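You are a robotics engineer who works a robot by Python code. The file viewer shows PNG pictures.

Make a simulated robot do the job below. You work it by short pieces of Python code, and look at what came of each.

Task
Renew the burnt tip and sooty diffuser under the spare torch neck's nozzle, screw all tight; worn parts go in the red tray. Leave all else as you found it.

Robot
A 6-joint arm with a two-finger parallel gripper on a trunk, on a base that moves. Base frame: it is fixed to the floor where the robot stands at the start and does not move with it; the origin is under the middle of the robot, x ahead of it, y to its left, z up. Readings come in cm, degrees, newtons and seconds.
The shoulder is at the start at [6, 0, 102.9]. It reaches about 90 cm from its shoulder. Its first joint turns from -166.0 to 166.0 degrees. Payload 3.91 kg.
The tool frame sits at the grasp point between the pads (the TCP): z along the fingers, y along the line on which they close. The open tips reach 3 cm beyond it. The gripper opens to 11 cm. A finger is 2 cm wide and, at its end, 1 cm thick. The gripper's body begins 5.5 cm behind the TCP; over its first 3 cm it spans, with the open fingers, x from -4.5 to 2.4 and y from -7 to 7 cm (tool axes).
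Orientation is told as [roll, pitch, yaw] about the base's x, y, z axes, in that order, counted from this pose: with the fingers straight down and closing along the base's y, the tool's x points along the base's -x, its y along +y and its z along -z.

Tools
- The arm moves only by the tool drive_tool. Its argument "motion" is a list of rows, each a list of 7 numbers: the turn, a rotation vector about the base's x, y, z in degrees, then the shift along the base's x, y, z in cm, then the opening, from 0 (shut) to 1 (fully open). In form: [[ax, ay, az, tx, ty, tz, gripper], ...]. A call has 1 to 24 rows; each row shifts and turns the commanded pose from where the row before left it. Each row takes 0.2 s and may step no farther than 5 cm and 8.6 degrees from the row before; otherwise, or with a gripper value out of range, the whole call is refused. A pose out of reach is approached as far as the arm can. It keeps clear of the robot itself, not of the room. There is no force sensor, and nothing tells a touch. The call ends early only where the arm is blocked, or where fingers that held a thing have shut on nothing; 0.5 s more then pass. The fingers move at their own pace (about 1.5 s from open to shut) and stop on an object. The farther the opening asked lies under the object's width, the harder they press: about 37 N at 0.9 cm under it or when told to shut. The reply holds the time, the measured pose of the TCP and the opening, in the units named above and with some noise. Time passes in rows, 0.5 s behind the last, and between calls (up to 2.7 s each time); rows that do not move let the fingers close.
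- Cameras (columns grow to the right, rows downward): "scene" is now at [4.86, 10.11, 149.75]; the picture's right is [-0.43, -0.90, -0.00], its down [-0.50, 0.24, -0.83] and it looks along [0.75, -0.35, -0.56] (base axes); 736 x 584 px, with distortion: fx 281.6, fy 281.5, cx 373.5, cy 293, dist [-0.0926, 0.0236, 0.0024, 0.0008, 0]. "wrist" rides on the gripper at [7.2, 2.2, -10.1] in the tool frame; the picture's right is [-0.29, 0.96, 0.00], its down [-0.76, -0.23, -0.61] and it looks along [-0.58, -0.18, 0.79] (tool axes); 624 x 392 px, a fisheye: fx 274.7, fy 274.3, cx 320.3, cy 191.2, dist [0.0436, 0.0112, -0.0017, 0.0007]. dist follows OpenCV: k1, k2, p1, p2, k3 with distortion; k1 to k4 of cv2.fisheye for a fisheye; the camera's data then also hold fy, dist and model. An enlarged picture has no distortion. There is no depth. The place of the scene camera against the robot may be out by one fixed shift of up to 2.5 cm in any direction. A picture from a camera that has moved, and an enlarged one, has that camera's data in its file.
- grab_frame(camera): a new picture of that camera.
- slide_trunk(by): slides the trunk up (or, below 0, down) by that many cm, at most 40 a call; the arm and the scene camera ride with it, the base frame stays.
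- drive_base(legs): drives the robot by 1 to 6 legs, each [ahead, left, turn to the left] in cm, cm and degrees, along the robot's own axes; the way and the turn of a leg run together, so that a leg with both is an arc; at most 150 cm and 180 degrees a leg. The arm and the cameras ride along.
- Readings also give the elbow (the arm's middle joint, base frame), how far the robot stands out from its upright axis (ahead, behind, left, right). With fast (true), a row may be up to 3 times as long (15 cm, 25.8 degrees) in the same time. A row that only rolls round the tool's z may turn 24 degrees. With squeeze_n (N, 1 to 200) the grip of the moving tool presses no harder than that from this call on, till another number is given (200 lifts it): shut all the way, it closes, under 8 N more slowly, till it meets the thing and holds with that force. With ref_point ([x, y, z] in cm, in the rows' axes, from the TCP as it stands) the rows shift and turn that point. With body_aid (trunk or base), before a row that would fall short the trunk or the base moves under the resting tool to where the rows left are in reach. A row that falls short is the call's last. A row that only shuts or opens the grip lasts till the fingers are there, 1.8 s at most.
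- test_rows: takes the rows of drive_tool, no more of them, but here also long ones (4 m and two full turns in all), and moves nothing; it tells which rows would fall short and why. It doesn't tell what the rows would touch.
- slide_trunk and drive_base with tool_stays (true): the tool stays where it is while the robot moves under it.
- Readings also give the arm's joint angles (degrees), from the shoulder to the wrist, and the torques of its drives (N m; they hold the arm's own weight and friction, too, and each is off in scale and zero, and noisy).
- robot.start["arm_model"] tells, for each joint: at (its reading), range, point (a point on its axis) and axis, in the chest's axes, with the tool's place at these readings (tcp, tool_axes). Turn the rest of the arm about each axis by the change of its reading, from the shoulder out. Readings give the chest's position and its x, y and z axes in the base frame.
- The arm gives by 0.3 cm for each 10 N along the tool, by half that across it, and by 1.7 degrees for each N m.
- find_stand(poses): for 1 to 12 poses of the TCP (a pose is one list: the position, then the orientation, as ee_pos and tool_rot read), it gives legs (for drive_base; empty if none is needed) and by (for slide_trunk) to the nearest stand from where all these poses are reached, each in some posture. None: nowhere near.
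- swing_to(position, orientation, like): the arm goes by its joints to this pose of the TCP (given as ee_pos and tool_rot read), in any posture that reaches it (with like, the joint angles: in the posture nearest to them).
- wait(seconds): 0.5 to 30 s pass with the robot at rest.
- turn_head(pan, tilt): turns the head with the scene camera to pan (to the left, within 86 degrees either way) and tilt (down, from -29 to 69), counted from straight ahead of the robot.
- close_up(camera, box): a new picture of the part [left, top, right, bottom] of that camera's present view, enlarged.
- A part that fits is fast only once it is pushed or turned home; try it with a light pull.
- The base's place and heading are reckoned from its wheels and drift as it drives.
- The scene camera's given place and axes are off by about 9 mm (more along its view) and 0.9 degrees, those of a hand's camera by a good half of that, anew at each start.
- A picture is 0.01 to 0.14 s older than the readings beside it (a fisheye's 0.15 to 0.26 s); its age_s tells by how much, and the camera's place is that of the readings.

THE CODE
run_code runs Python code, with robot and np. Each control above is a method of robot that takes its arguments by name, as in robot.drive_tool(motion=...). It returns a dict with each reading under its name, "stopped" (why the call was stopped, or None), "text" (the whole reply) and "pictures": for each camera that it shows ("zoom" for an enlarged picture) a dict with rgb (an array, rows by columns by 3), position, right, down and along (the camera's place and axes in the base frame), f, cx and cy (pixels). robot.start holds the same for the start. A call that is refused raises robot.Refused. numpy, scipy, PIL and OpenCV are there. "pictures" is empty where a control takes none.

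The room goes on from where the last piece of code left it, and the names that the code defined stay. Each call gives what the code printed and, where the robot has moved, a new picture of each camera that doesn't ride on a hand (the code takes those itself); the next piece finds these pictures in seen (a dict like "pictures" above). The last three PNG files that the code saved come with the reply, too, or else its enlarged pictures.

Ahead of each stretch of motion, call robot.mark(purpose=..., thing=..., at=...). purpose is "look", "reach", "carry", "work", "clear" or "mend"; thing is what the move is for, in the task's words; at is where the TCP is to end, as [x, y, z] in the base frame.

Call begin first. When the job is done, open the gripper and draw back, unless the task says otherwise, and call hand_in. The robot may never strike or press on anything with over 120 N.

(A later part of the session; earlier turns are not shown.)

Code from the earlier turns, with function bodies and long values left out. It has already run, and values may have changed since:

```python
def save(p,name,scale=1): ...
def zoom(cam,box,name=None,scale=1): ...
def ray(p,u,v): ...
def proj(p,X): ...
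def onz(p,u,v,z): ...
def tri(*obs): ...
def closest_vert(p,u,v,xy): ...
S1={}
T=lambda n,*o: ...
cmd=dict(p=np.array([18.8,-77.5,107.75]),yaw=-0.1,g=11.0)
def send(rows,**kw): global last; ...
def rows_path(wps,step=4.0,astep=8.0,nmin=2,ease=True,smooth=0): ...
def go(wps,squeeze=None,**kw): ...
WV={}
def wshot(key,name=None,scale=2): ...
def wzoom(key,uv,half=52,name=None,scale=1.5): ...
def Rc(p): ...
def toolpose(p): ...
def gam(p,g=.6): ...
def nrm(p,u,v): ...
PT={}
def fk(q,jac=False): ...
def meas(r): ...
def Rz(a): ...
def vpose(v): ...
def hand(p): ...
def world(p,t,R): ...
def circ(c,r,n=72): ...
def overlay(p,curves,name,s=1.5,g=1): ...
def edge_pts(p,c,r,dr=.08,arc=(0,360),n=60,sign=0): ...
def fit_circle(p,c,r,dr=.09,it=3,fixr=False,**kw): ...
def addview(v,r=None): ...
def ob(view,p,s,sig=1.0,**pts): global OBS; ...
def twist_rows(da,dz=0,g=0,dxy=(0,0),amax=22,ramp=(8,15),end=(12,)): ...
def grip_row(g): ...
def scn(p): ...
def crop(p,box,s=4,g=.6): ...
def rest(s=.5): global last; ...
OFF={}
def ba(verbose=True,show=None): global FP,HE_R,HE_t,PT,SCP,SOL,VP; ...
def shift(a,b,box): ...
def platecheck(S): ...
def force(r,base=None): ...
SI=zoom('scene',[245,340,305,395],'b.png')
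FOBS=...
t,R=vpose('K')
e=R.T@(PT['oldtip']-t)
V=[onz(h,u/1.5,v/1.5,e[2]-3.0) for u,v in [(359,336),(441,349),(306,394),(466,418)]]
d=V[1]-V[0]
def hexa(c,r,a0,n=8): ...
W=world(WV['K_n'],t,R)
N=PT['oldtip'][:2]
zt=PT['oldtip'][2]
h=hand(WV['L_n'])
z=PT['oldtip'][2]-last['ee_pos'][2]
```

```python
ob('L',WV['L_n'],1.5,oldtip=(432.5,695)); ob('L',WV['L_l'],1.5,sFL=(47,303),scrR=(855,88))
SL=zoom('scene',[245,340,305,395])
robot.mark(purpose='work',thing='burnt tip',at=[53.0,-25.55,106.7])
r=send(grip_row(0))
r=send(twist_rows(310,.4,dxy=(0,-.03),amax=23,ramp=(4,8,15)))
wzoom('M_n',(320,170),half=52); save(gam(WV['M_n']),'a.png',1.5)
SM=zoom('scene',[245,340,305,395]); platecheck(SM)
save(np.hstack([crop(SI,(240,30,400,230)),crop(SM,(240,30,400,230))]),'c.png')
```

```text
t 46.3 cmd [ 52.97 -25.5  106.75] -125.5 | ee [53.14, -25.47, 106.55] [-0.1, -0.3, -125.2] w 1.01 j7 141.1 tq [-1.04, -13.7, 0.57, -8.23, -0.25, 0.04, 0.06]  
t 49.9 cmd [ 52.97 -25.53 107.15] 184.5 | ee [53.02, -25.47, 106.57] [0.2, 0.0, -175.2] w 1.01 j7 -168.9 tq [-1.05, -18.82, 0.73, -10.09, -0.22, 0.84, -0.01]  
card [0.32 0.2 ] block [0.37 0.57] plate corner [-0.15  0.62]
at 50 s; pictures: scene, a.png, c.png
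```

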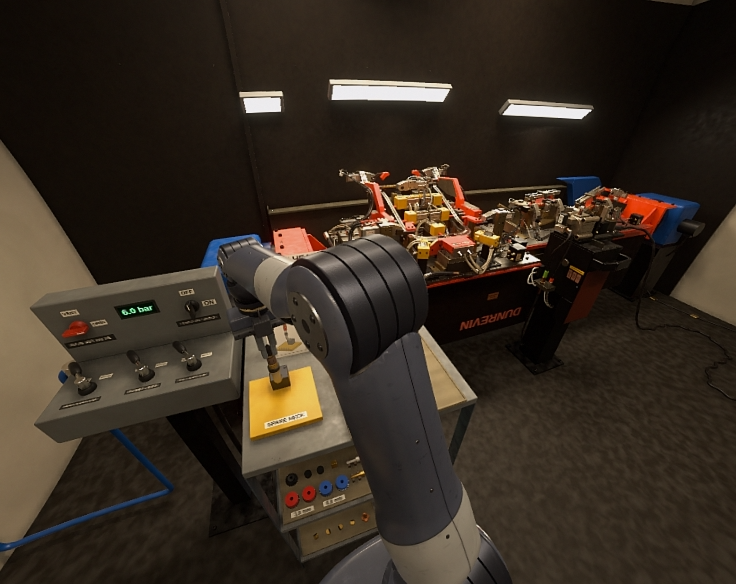

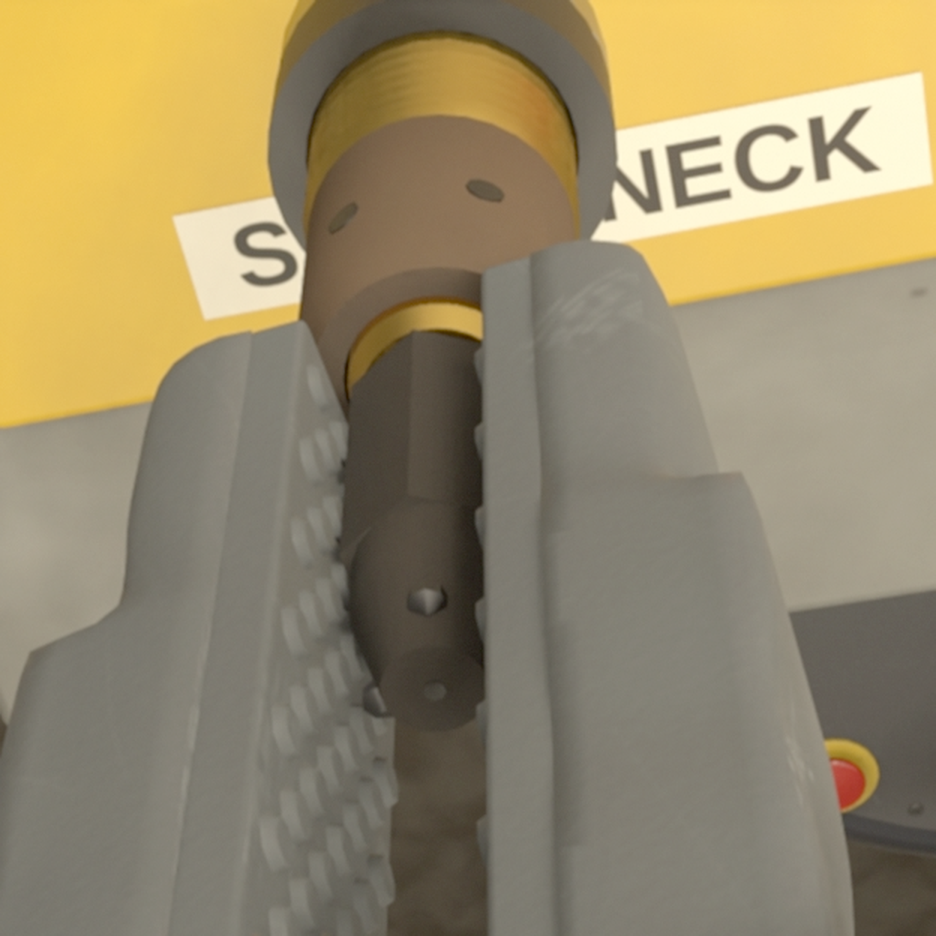

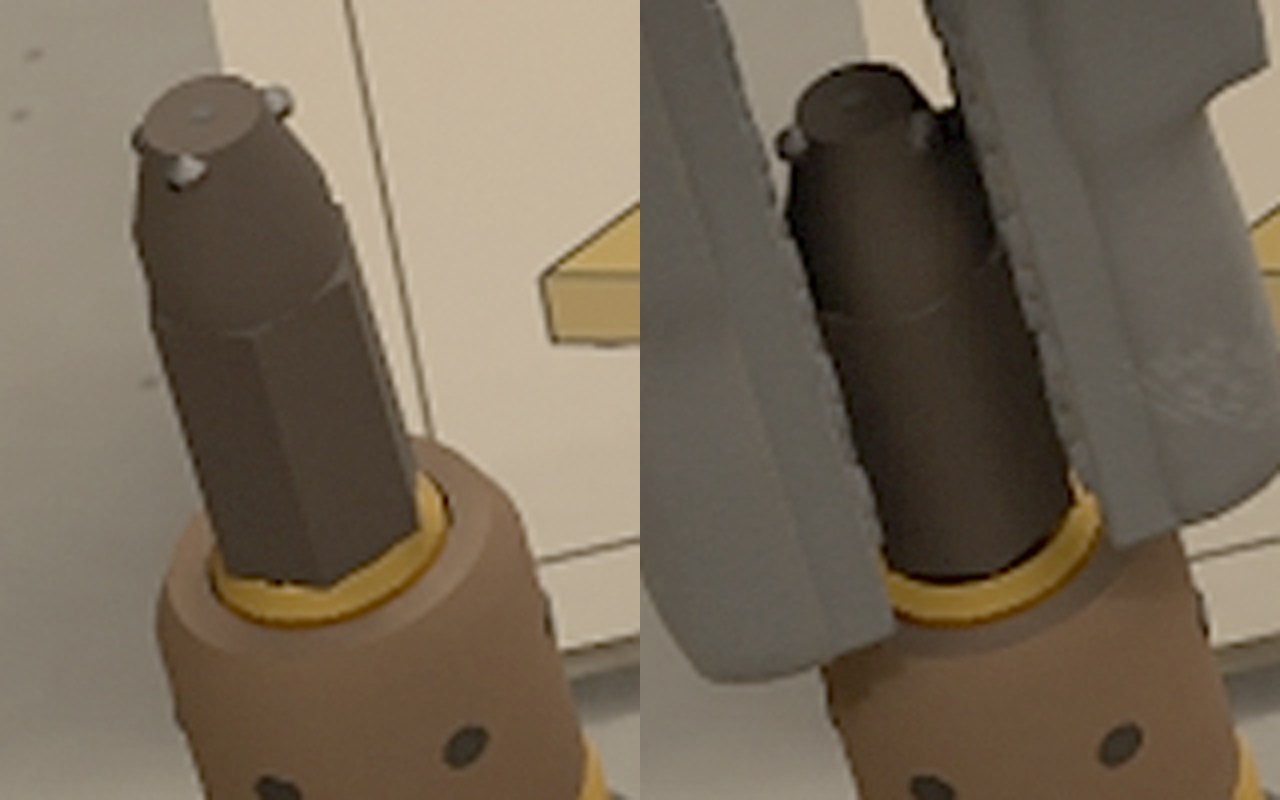

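```python
robot.mark(purpose='work',thing='burnt tip',at=[53.0,-25.55,107.0])
r=send(grip_row(2.0)+twist_rows(-300,-.3,g=2.0,amax=24,ramp=(12,)))
r=send(grip_row(0)+twist_rows(300,.4,amax=23))
SN_=zoom('scene',[245,340,305,395]); platecheck(SN_)
save(np.hstack([crop(SM,(240,30,400,230)),crop(SN_,(240,30,400,230))]),'c.png')
```

```text
t 54.2 cmd [ 52.97 -25.53 106.85] -115.5 | ee [52.89, -25.64, 106.74] [0.0, -0.1, -115.3] w 2.0 j7 131.2 tq [-1.68, -14.6, 0.49, -8.15, -0.11, 0.11, 0.09]  
t 58.3 cmd [ 52.97 -25.53 107.25] 184.5 | ee [53.06, -25.54, 106.97] [0.1, -0.1, -175.4] w 1.03 j7 -168.7 tq [-2.25, -17.37, 0.39, -10.21, 0.09, 0.53, 0.02]  
card [-1.23  0.49] block [-1.37  0.76] plate corner [-1.72  1.  ]
at 58 s; pictures: scene, c.png
```

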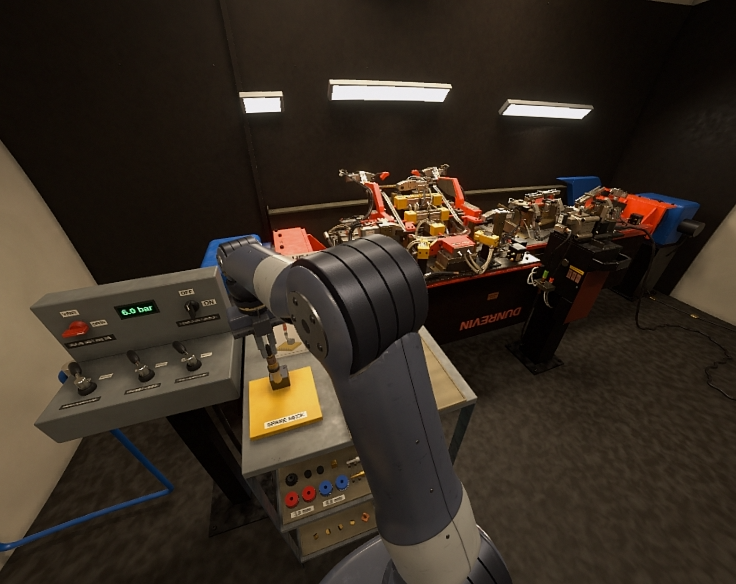

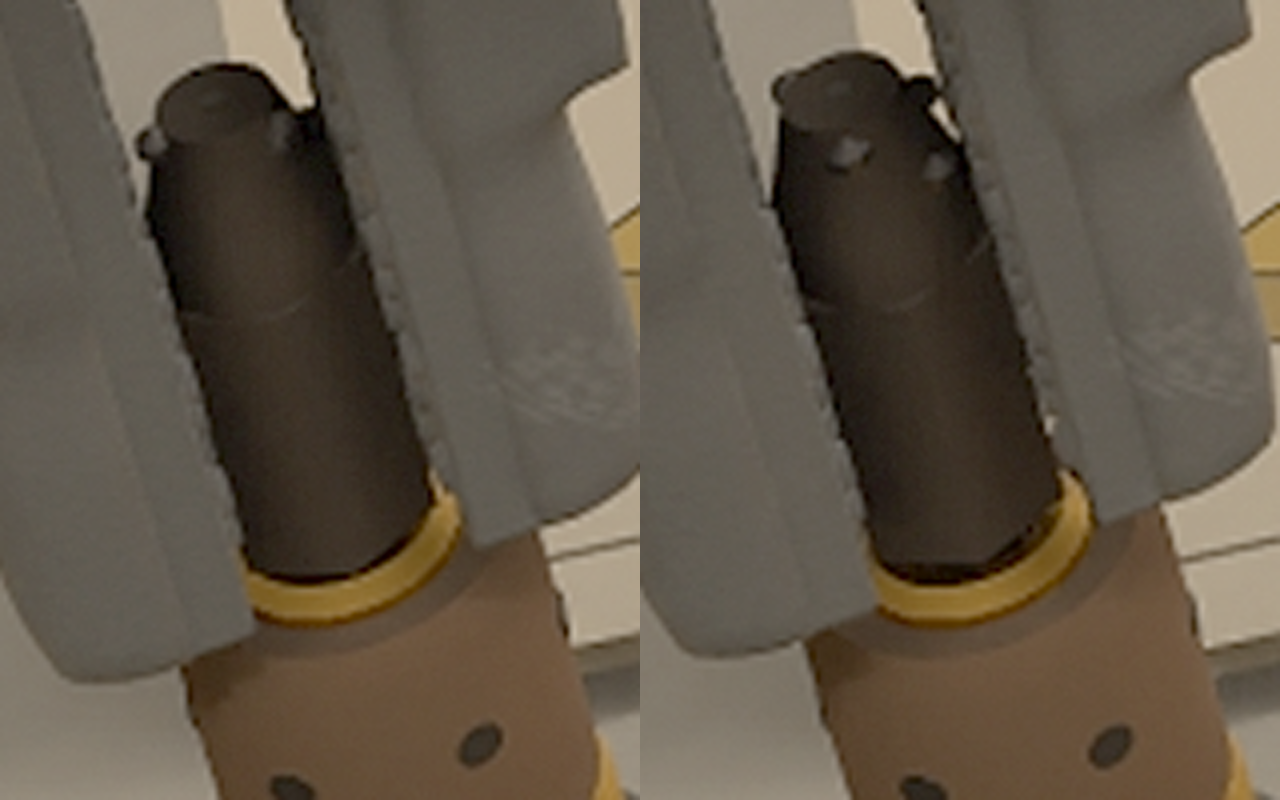

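```python
r=send(grip_row(2.0)+twist_rows(-300,-.3,g=2.0,dxy=(.02,0),amax=24,ramp=(12,)))
r=send(grip_row(0)+twist_rows(160,.45,amax=23))
SO=zoom('scene',[245,340,305,395]); platecheck(SO)
wzoom('O_n',(320,170),half=52); save(gam(WV['O_n']),'a.png',1.5)
save(np.hstack([crop(SN_,(240,30,400,230)),crop(SO,(240,30,400,230))]),'c.png')
```

```text
t 61.9 cmd [ 52.99 -25.53 106.95] -115.5 | ee [52.9, -25.44, 106.84] [-0.2, 0.1, -115.6] w 2.0 j7 131.4 tq [-1.08, -14.94, 0.47, -8.19, -0.09, 0.0, -0.01]  
t 64.5 cmd [ 52.99 -25.53 107.4 ] 44.5 | ee [53.17, -25.54, 106.83] [-0.1, -0.1, 44.3] w 0.99 j7 -28.3 tq [-1.82, -19.23, 0.48, -9.48, 0.12, 1.63, 0.03]  
card [0.77 0.02] block [0.79 0.67] plate corner [0.04 0.75]
at 64 s; pictures: scene, a.png, c.png
```

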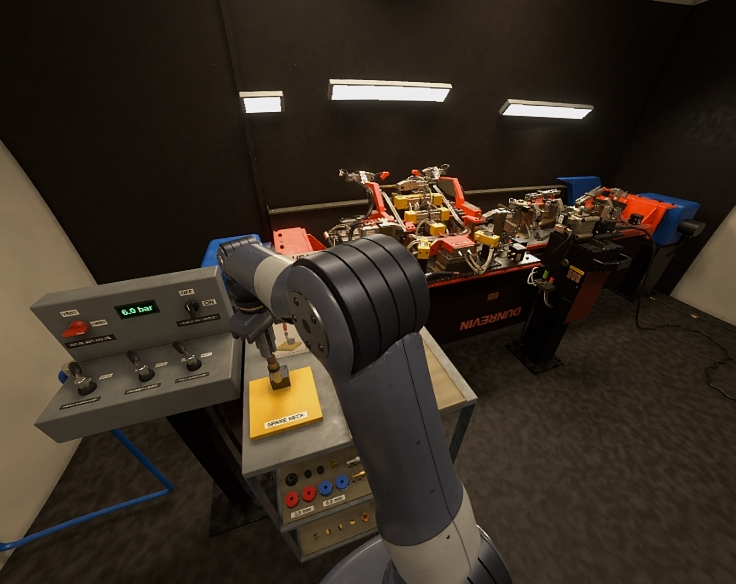

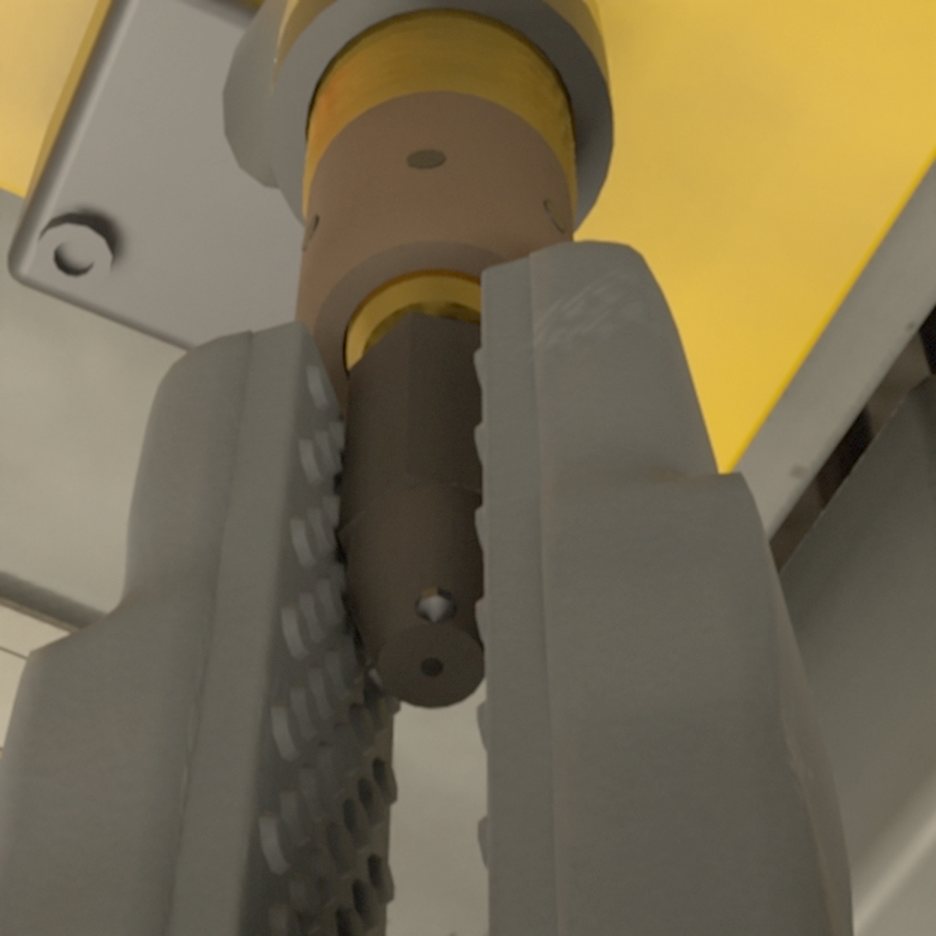

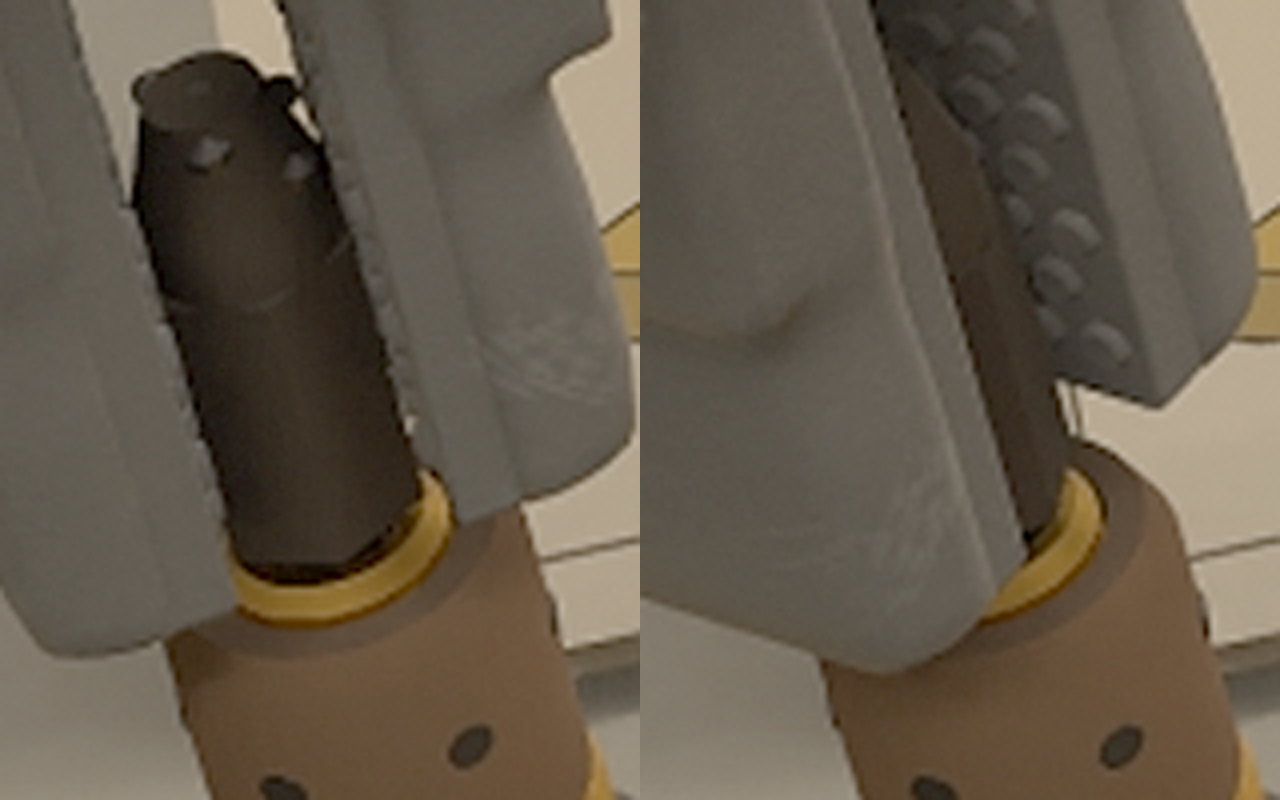

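```python
r=send(twist_rows(140,.03,dxy=(.06,0),amax=23))
SP=zoom('scene',[245,340,305,395]); platecheck(SP)
wzoom('P_n',(320,170),half=52); save(gam(WV['P_n']),'a.png',1.5)
save(np.hstack([crop(SN_,(240,30,400,230)),crop(SP,(240,30,400,230))]),'c.png')
```

```text
t 66.4 cmd [ 53.05 -25.53 107.43] 184.5 | ee [52.88, -25.49, 106.9] [0.0, -0.1, -175.5] w 0.99 j7 -168.6 tq [-2.29, -18.87, 0.42, -11.96, 0.14, 0.75, 0.04]  
card [-0.42  0.44] block [-0.44  0.88] plate corner [-0.83  0.97]
at 66 s; pictures: scene, a.png, c.png
```

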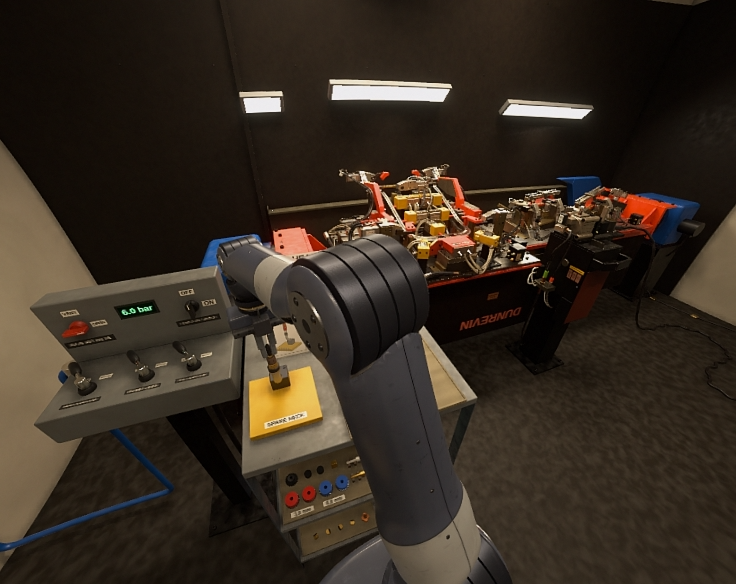

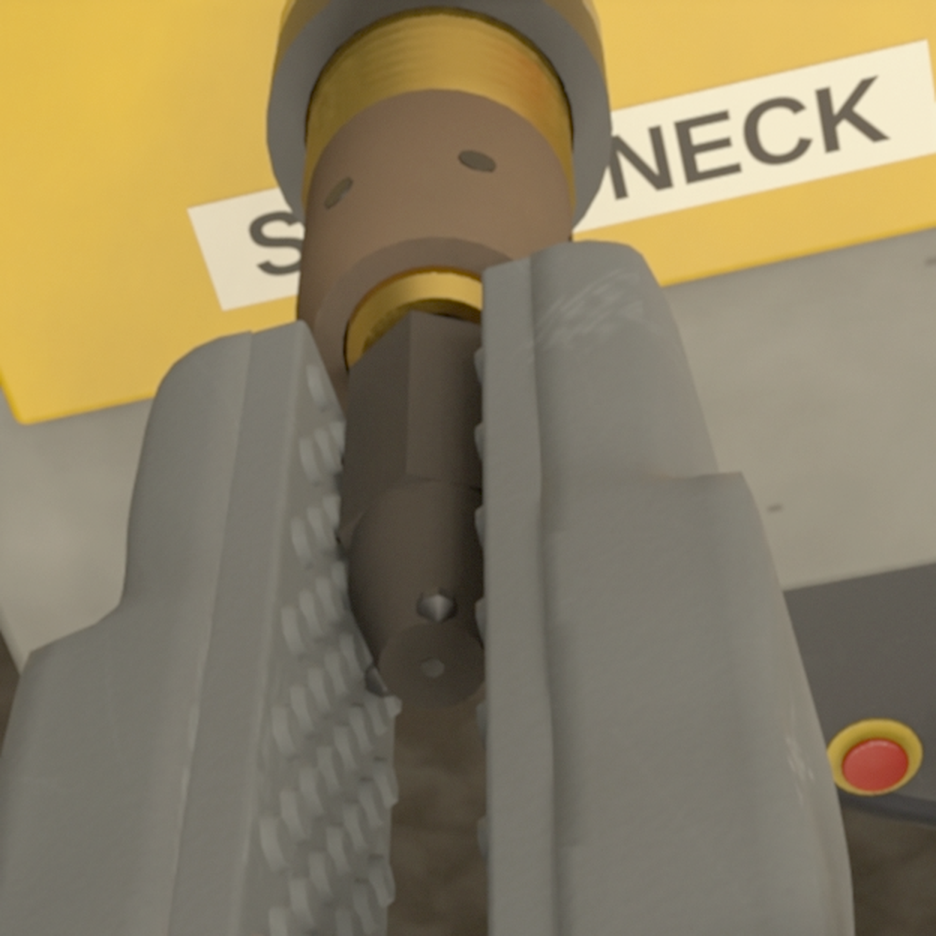

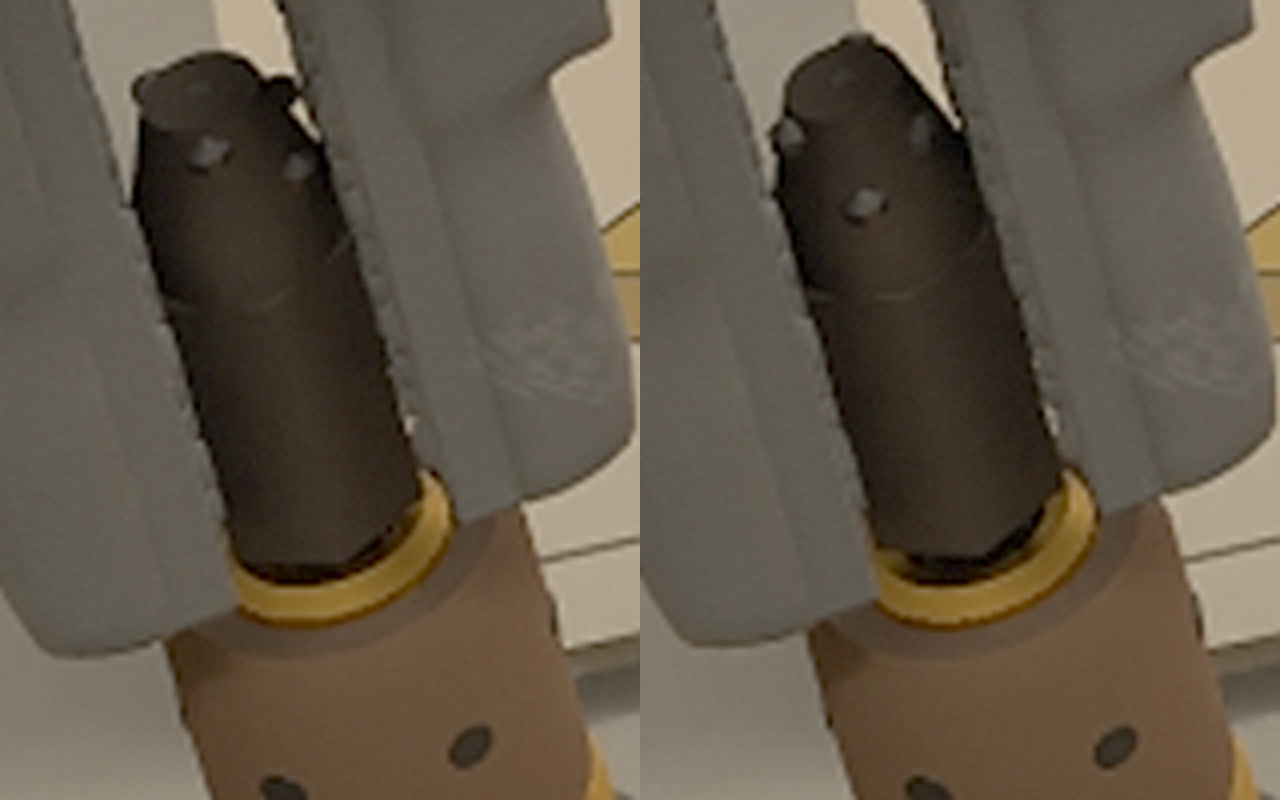

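```python
r=send(grip_row(2.0)+twist_rows(-300,-.45,g=2.0,dxy=(-.03,0),amax=24,ramp=(12,)))
r=send(grip_row(0)+twist_rows(215,.42,amax=23))
SQ=zoom('scene',[245,340,305,395]); platecheck(SQ)
wzoom('Q_n',(320,170),half=52); save(gam(WV['Q_n']),'a.png',1.5)
save(np.hstack([crop(SP,(240,30,400,230)),crop(SQ,(240,30,400,230))]),'c.png')
```

```text
t 70.0 cmd [ 53.02 -25.53 106.98] -115.5 | ee [52.84, -25.45, 106.86] [-0.1, -0.1, -115.7] w 2.01 j7 131.7 tq [-1.47, -14.75, 0.51, -8.15, -0.12, 0.01, -0.02]  
t 73.3 cmd [ 53.02 -25.53 107.4 ] 99.5 | ee [53.06, -25.54, 107.57] [0.1, -0.1, 99.7] w 1.01 j7 -83.8 tq [-1.47, -14.31, 0.42, -8.62, -0.2, 0.18, 0.09]  
card [-0.54  0.34] block [-0.56  0.35] plate corner [-0.57  0.36]
at 73 s; pictures: scene, a.png, c.png
```

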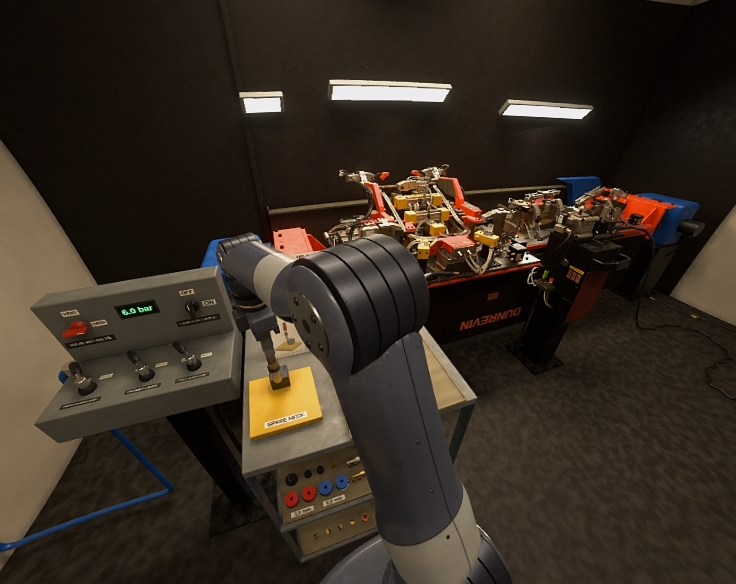

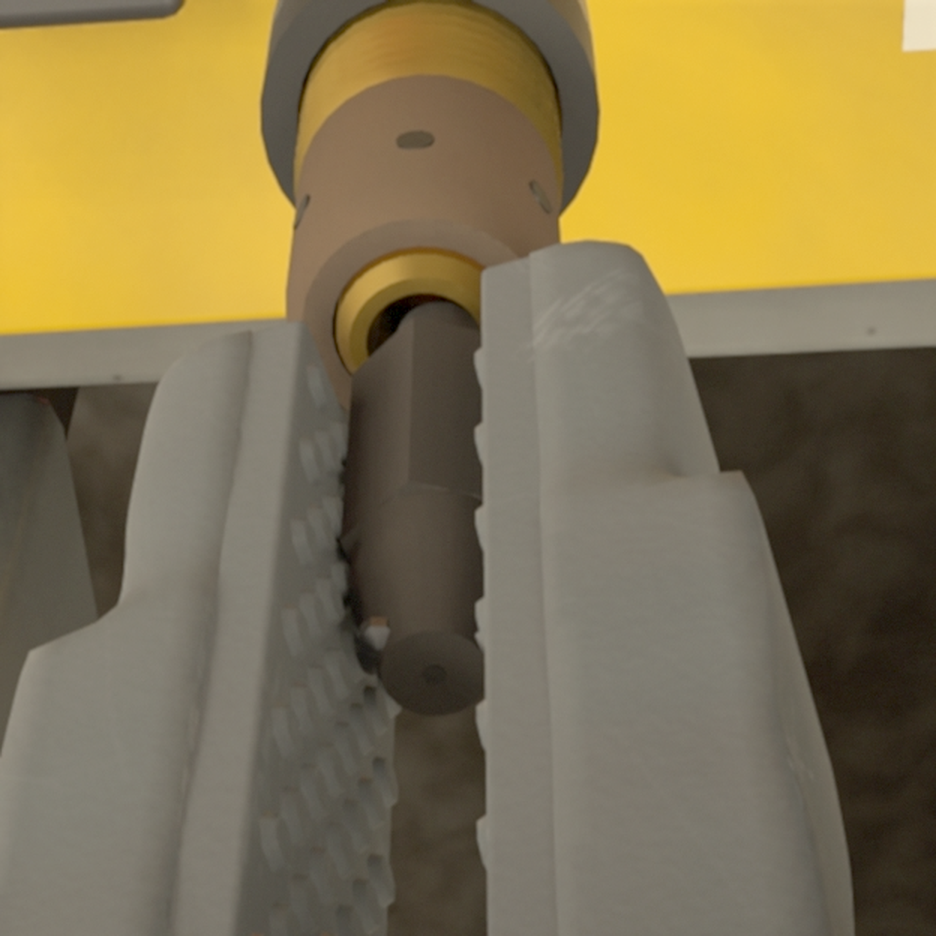

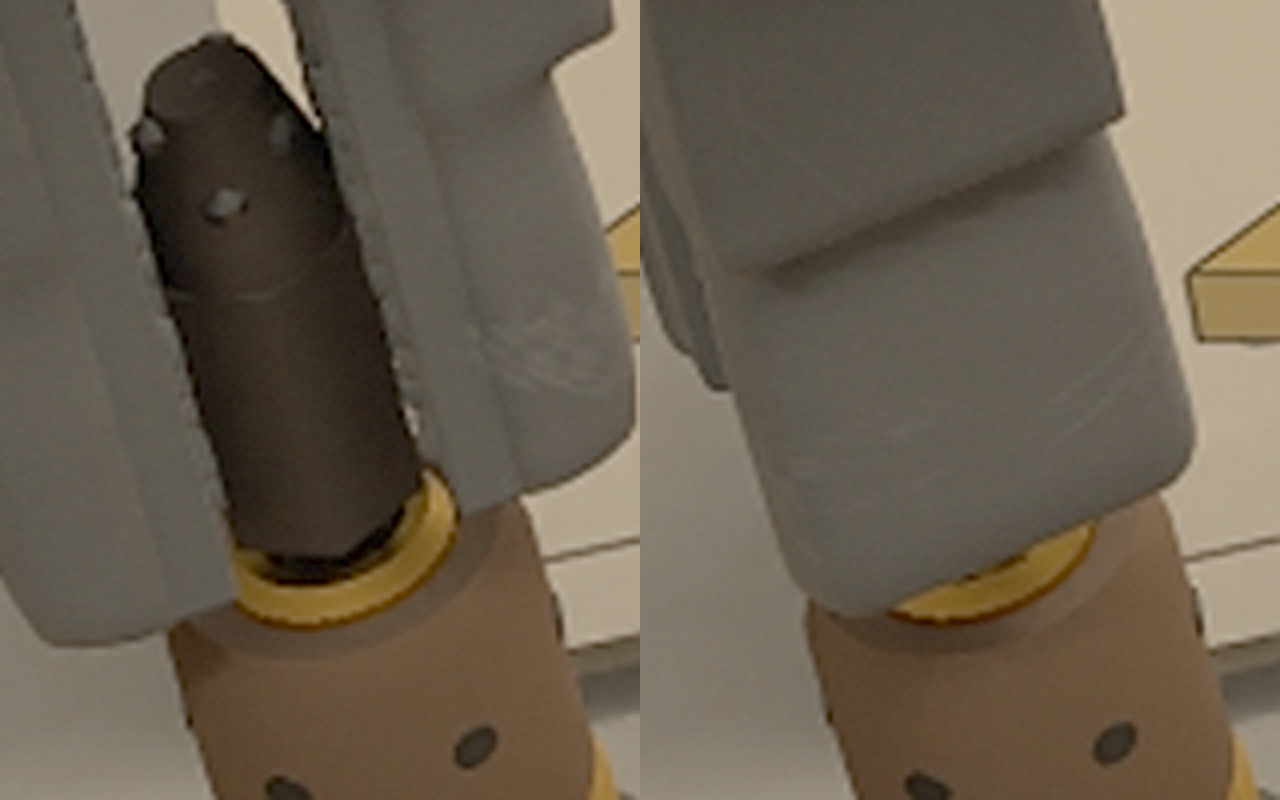

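```python
sa=scn(S1['all'])
TR=np.array([onz(sa,*uv,88.8) for uv in [(291,153),(408,123),(438,188),(311,226)]]); print(TR,TR.mean(0))
robot.mark(purpose='carry',thing='burnt tip',at=[57.3,-46.5,91.3])
def go2(pre,wps,post=(),squeeze=None,**kw):
    c0=dict(cmd)
    for x in pre: cmd['p']=cmd['p']+np.array(x[3:6]); cmd['yaw']+=x[2]; cmd['g']=x[6]*11
    rows=list(pre)+rows_path(wps,**kw)+list(post); cmd.update(c0)
    for i in range(0,len(rows),24):
        r=send(rows[i:i+24],**({'squeeze_n':squeeze} if squeeze else {}))
        if r['stopped']: break
    return r
def zrows(ds,g): return [[0,0,0,0,0,d,g/11] for d in ds]
r=go2(zrows((.6,1.2),0),[(53.4,-27.5,110.5,102,0),(56.8,-43,106,120,0),(57.3,-46.5,98,120,0),(57.3,-46.5,92.8,120,0)],smooth=2,step=3.6)
rest(); addview('R')
wshot('R','a.png'); wzoom('R_l',(320,125),half=75,name='b.png')
W=world(WV['R'],*meas(last)); print({n:proj(W,PT[n])[0].round() for n in PT})
SR=zoom('scene',[245,340,305,395],'c.png')
```

```text
[[ 62.759 -42.009  88.8  ]
 [ 61.531 -55.142  88.8  ]
 [ 51.706 -53.824  88.8  ]
 [ 52.721 -40.684  88.8  ]] [ 57.179 -47.915  88.8  ]
t 76.1 cmd [ 57.3 -46.5  92.8] 120.0 | ee [57.49, -46.57, 92.94] [0.0, -0.2, 120.2] w 1.01 j7 -128.6 tq [-1.26, -16.52, 0.55, -7.35, -0.09, 0.04, -0.02]  
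t 76.6 | ee [57.48, -46.57, 92.95] [0.0, -0.2, 120.2] w 1.01 q [8.1, 44.2, 0.0, 72.2, 0.1, 63.8, -128.6] tq [-1.26, -17.21, 0.42, -7.66, -0.19, 0.19, 0.05]
{'oldtip': array([313., 488.]), 'scrR': array([255., 331.]), 'scrL': array([251., 341.]), 'speck': array([239., 267.]), 'plFR': array([254., 253.]), 'sNL': array([354., 334.]), 'sFL': array([343., 333.]), 'sNR': array([390., 300.]), 'sFR': array([377., 298.]), 'sp4': array([423., 280.]), 'sp5': array([450., 274.]), 'diff': array([441., -48.]), 'nNL': array([474.,  24.]), 'nFL': array([453.,  11.]), 'nNR': array([ 538., -112.]), 'nFR': array([ 518., -129.]), 'bNL': array([ 487., -104.]), 'bFL': array([ 445., -131.]), 'bNR': array([ 503., -140.]), 'bFR': array([ 461., -167.]), 'bNLb': array([ 479., -101.]), 'bFLb': array([ 438., -125.]), 'tip': array([ 507., -161.]), 'noz': array([313., 491.])}
at 77 s; pictures: scene, a.png, b.png, c.png
```

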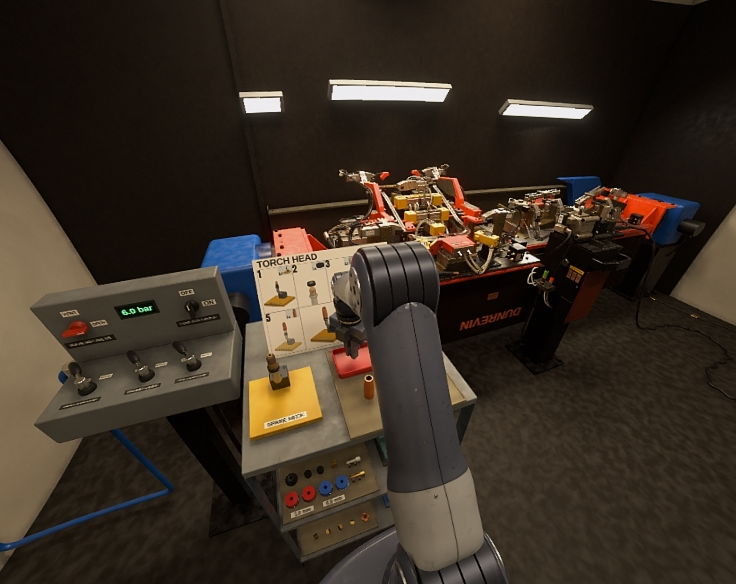

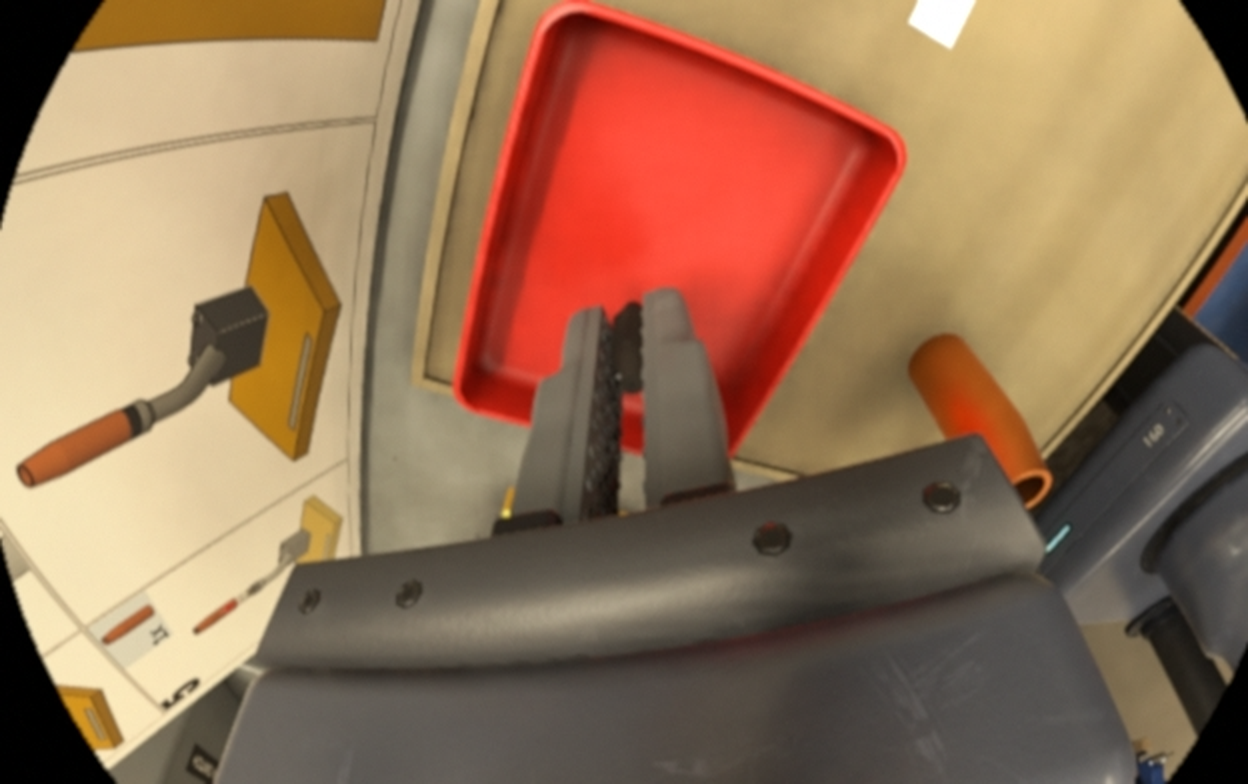

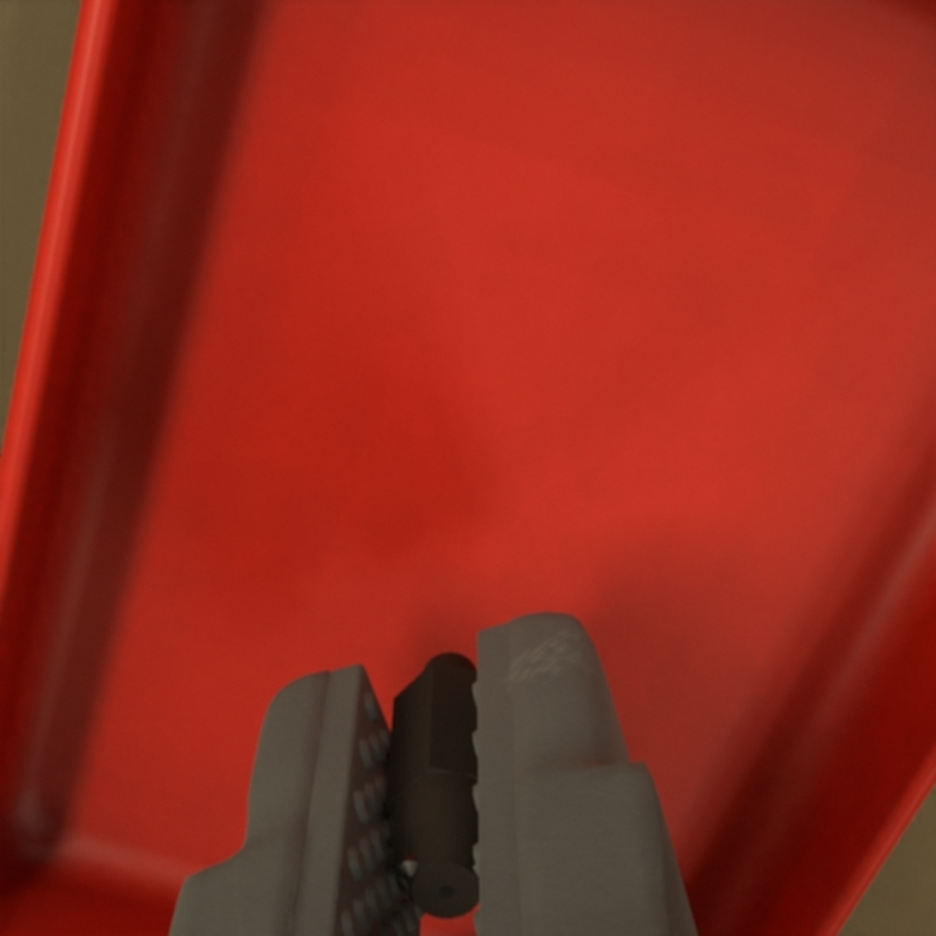

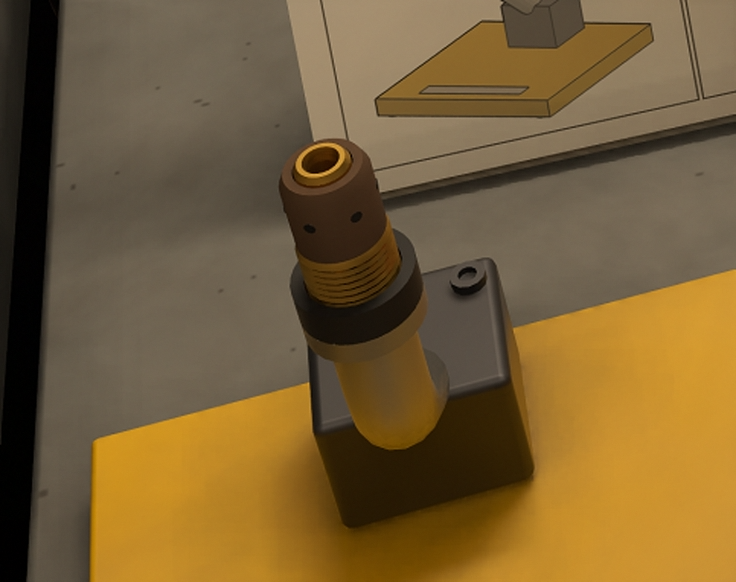

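```python
wzoom('R_a',(465,40),half=40)
r=send(zrows((-.7,-.6,-.35),0))
robot.mark(purpose='clear',thing='burnt tip',at=[57.3,-46.5,97])
r=send(grip_row(3.4))
robot.mark(purpose='reach',thing='sooty diffuser',at=[53.0,-25.53,104.7])
r=go([(57.3,-46.5,98,122,3.4),(56,-40,109,145,3.4),(53.1,-26.5,111,168,3.4),(53.02,-25.53,109.5,170,3.4),(53.02,-25.53,107.2,170,3.4)],smooth=2,step=3.6)
rest(); addview('S')
wshot('S'); wzoom('S_n',(320,135),half=52,name='a.png'); wzoom('S_b',(280,52),half=52,name='b.png')
SS=zoom('scene',[245,330,395,410],'c.png')
```

```text
t 77.4 cmd [ 57.3  -46.5   91.15] 120.0 | ee [57.32, -46.36, 91.38] [-0.1, -0.1, 120.2] w 1.01 j7 -128.6 tq [-0.41, -13.78, 0.45, -5.27, -0.14, 0.1, 0.01]  
t 78.2 cmd [ 57.3  -46.5   91.15] 120.0 | ee [57.22, -46.66, 91.19] [-0.1, -0.1, 120.2] w 3.4 j7 -128.6 tq [-1.52, -17.15, 0.44, -7.4, -0.15, 0.19, 0.04]  
t 81.1 cmd [ 53.02 -25.53 107.2 ] 170.0 | ee [52.97, -25.32, 107.09] [0.1, 0.1, 169.8] w 3.4 j7 -153.8 tq [-1.51, -13.89, 0.71, -8.57, -0.23, 0.17, 0.02]  
t 81.6 | ee [52.99, -25.31, 107.13] [0.2, 0.0, 169.9] w 3.4 q [-16.4, 30.9, 0.0, 67.7, -0.1, 81.4, -153.8] tq [-1.2, -14.82, 0.56, -8.72, -0.11, 0.1, 0.03]
at 82 s; pictures: scene, a.png, b.png, c.png
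```

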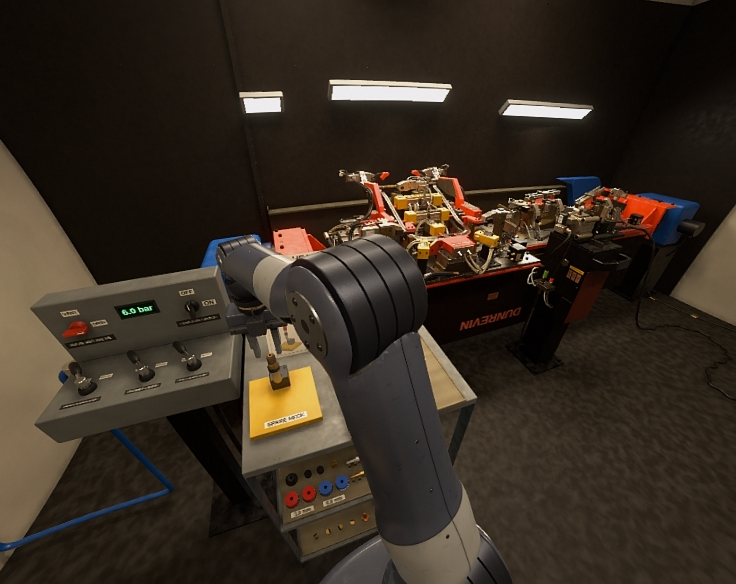

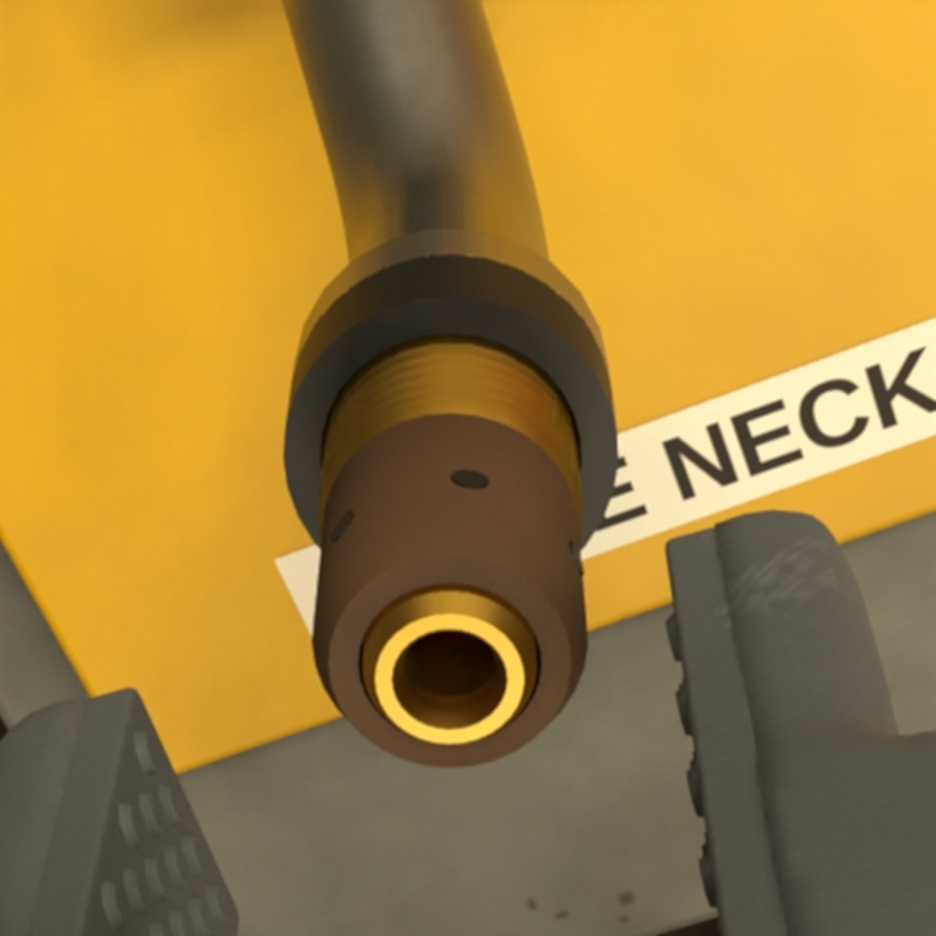

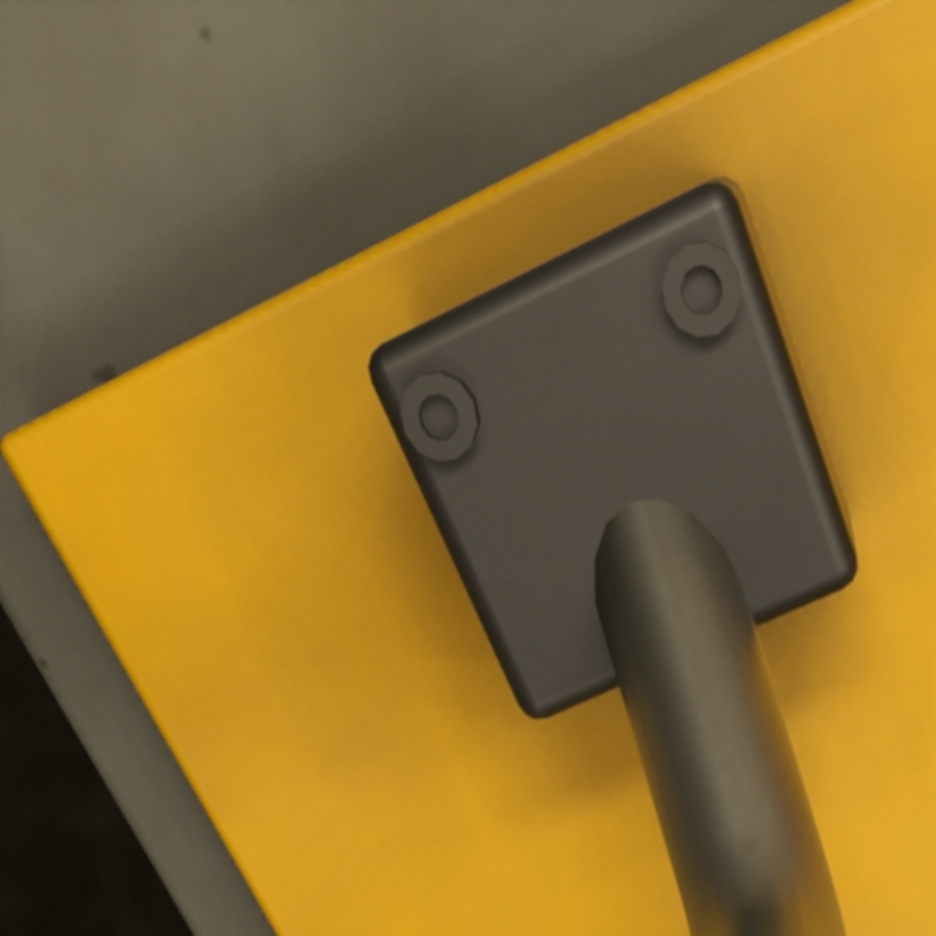

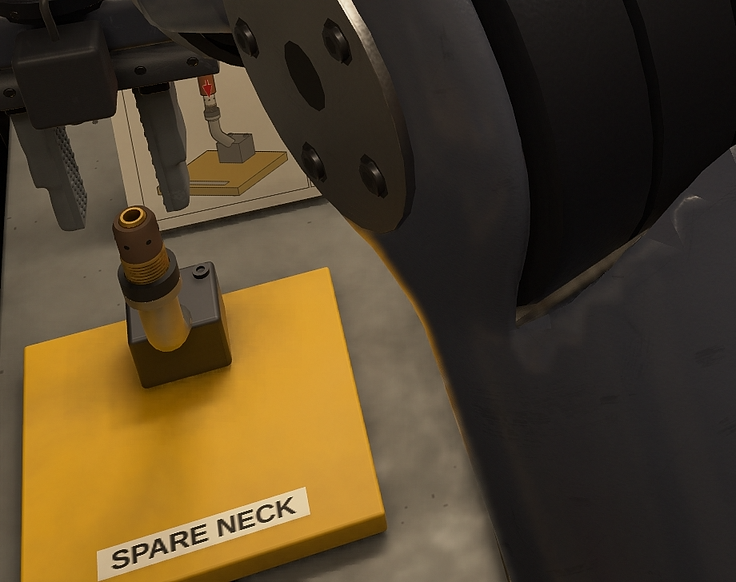

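```python
ob('S',WV['S_b'],1.5,scrL=(438,416),scrR=(701,290)); ob('S',WV['S_n'],1.5,sFL=(274,561))
h=hand(WV['S_n']); z=103.305-last['ee_pos'][2]
c=onz(h,449/1.5,680/1.5,z); ci,ri,e=fit_circle(h,c,.38,dr=.06,sign=1); print(ci,ri,e); co,ro,e=fit_circle(h,c,.5,dr=.06,sign=-1); print(co,ro,e)
ob('S',WV['S_n'],1,oldtip=proj(h,ci)[0]); OFF[('S','oldtip')]=np.array([0,0,-3.0])
ba(show=['oldtip','noz','diff','tip','nNL'])
t,R=vpose('S'); print(t,PT['oldtip']-t)
save(WV['S'],'a.png',2); save(WV['R_a'],'b.png',1.5)
```

```text
[ 0.052  0.058 -3.825] 0.39312514989379554 6.120996717401406e-05
[ 0.052  0.057 -3.825] 0.5168646798930459 0.00045551350007227986
cost 46.4 HE [-0.54   0.374  0.063 -0.06  -0.106 -0.072  0.062  0.021 -0.006  0.015] sd [0.044 0.036 0.119 0.053 0.078 0.212 0.026 0.023 0.098 0.003]
  A [-0.122  0.039  0.007  0.049 -0.104  0.083]
  B [-0.001 -0.065 -0.118 -0.426  0.164  0.561]
  C [ 0.081 -0.115 -0.018  0.04   0.022  0.098]
  E [ 0.025  0.07   0.009  0.041 -0.052 -4.419]
  E2 [ 0.004  0.09  -0.006 -0.036  0.04  -0.052]
  F [ 0.     0.112  0.086  0.032 -0.019 -0.051]
  I [ 0.014 -0.003 -0.044  0.03   0.016  0.021]
  K [-0.011 -0.1   -0.016 -0.079  0.004  0.   ]
  L [-0.1    0.004  0.025  0.069  0.09   0.035]
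  S [ 0.03  -0.084 -0.069 -0.058 -0.067  0.008]
  S0 [-1.793  1.218 -0.391  0.085 -0.112  0.41 ]
  S1 [-1.606  1.052 -0.388  0.108 -0.127  0.129]
bad []
oldtip [ 53.025 -25.495 106.343] [0.026 0.028 0.116]
diff [ 54.333 -59.05   88.738] [0.123 0.139 0.153]
nNL [ 50.268 -56.565  86.781] [0.113 0.125 0.152]
tip [ 53.652 -65.002  90.745] [0.148 0.168 0.159]
noz [ 53.017 -25.502 106.678] [0.022 0.028 0.114]
[ 53.02  -25.394 107.061] [ 0.005 -0.101 -0.719]
at 82 s; pictures: a.png, b.png
```

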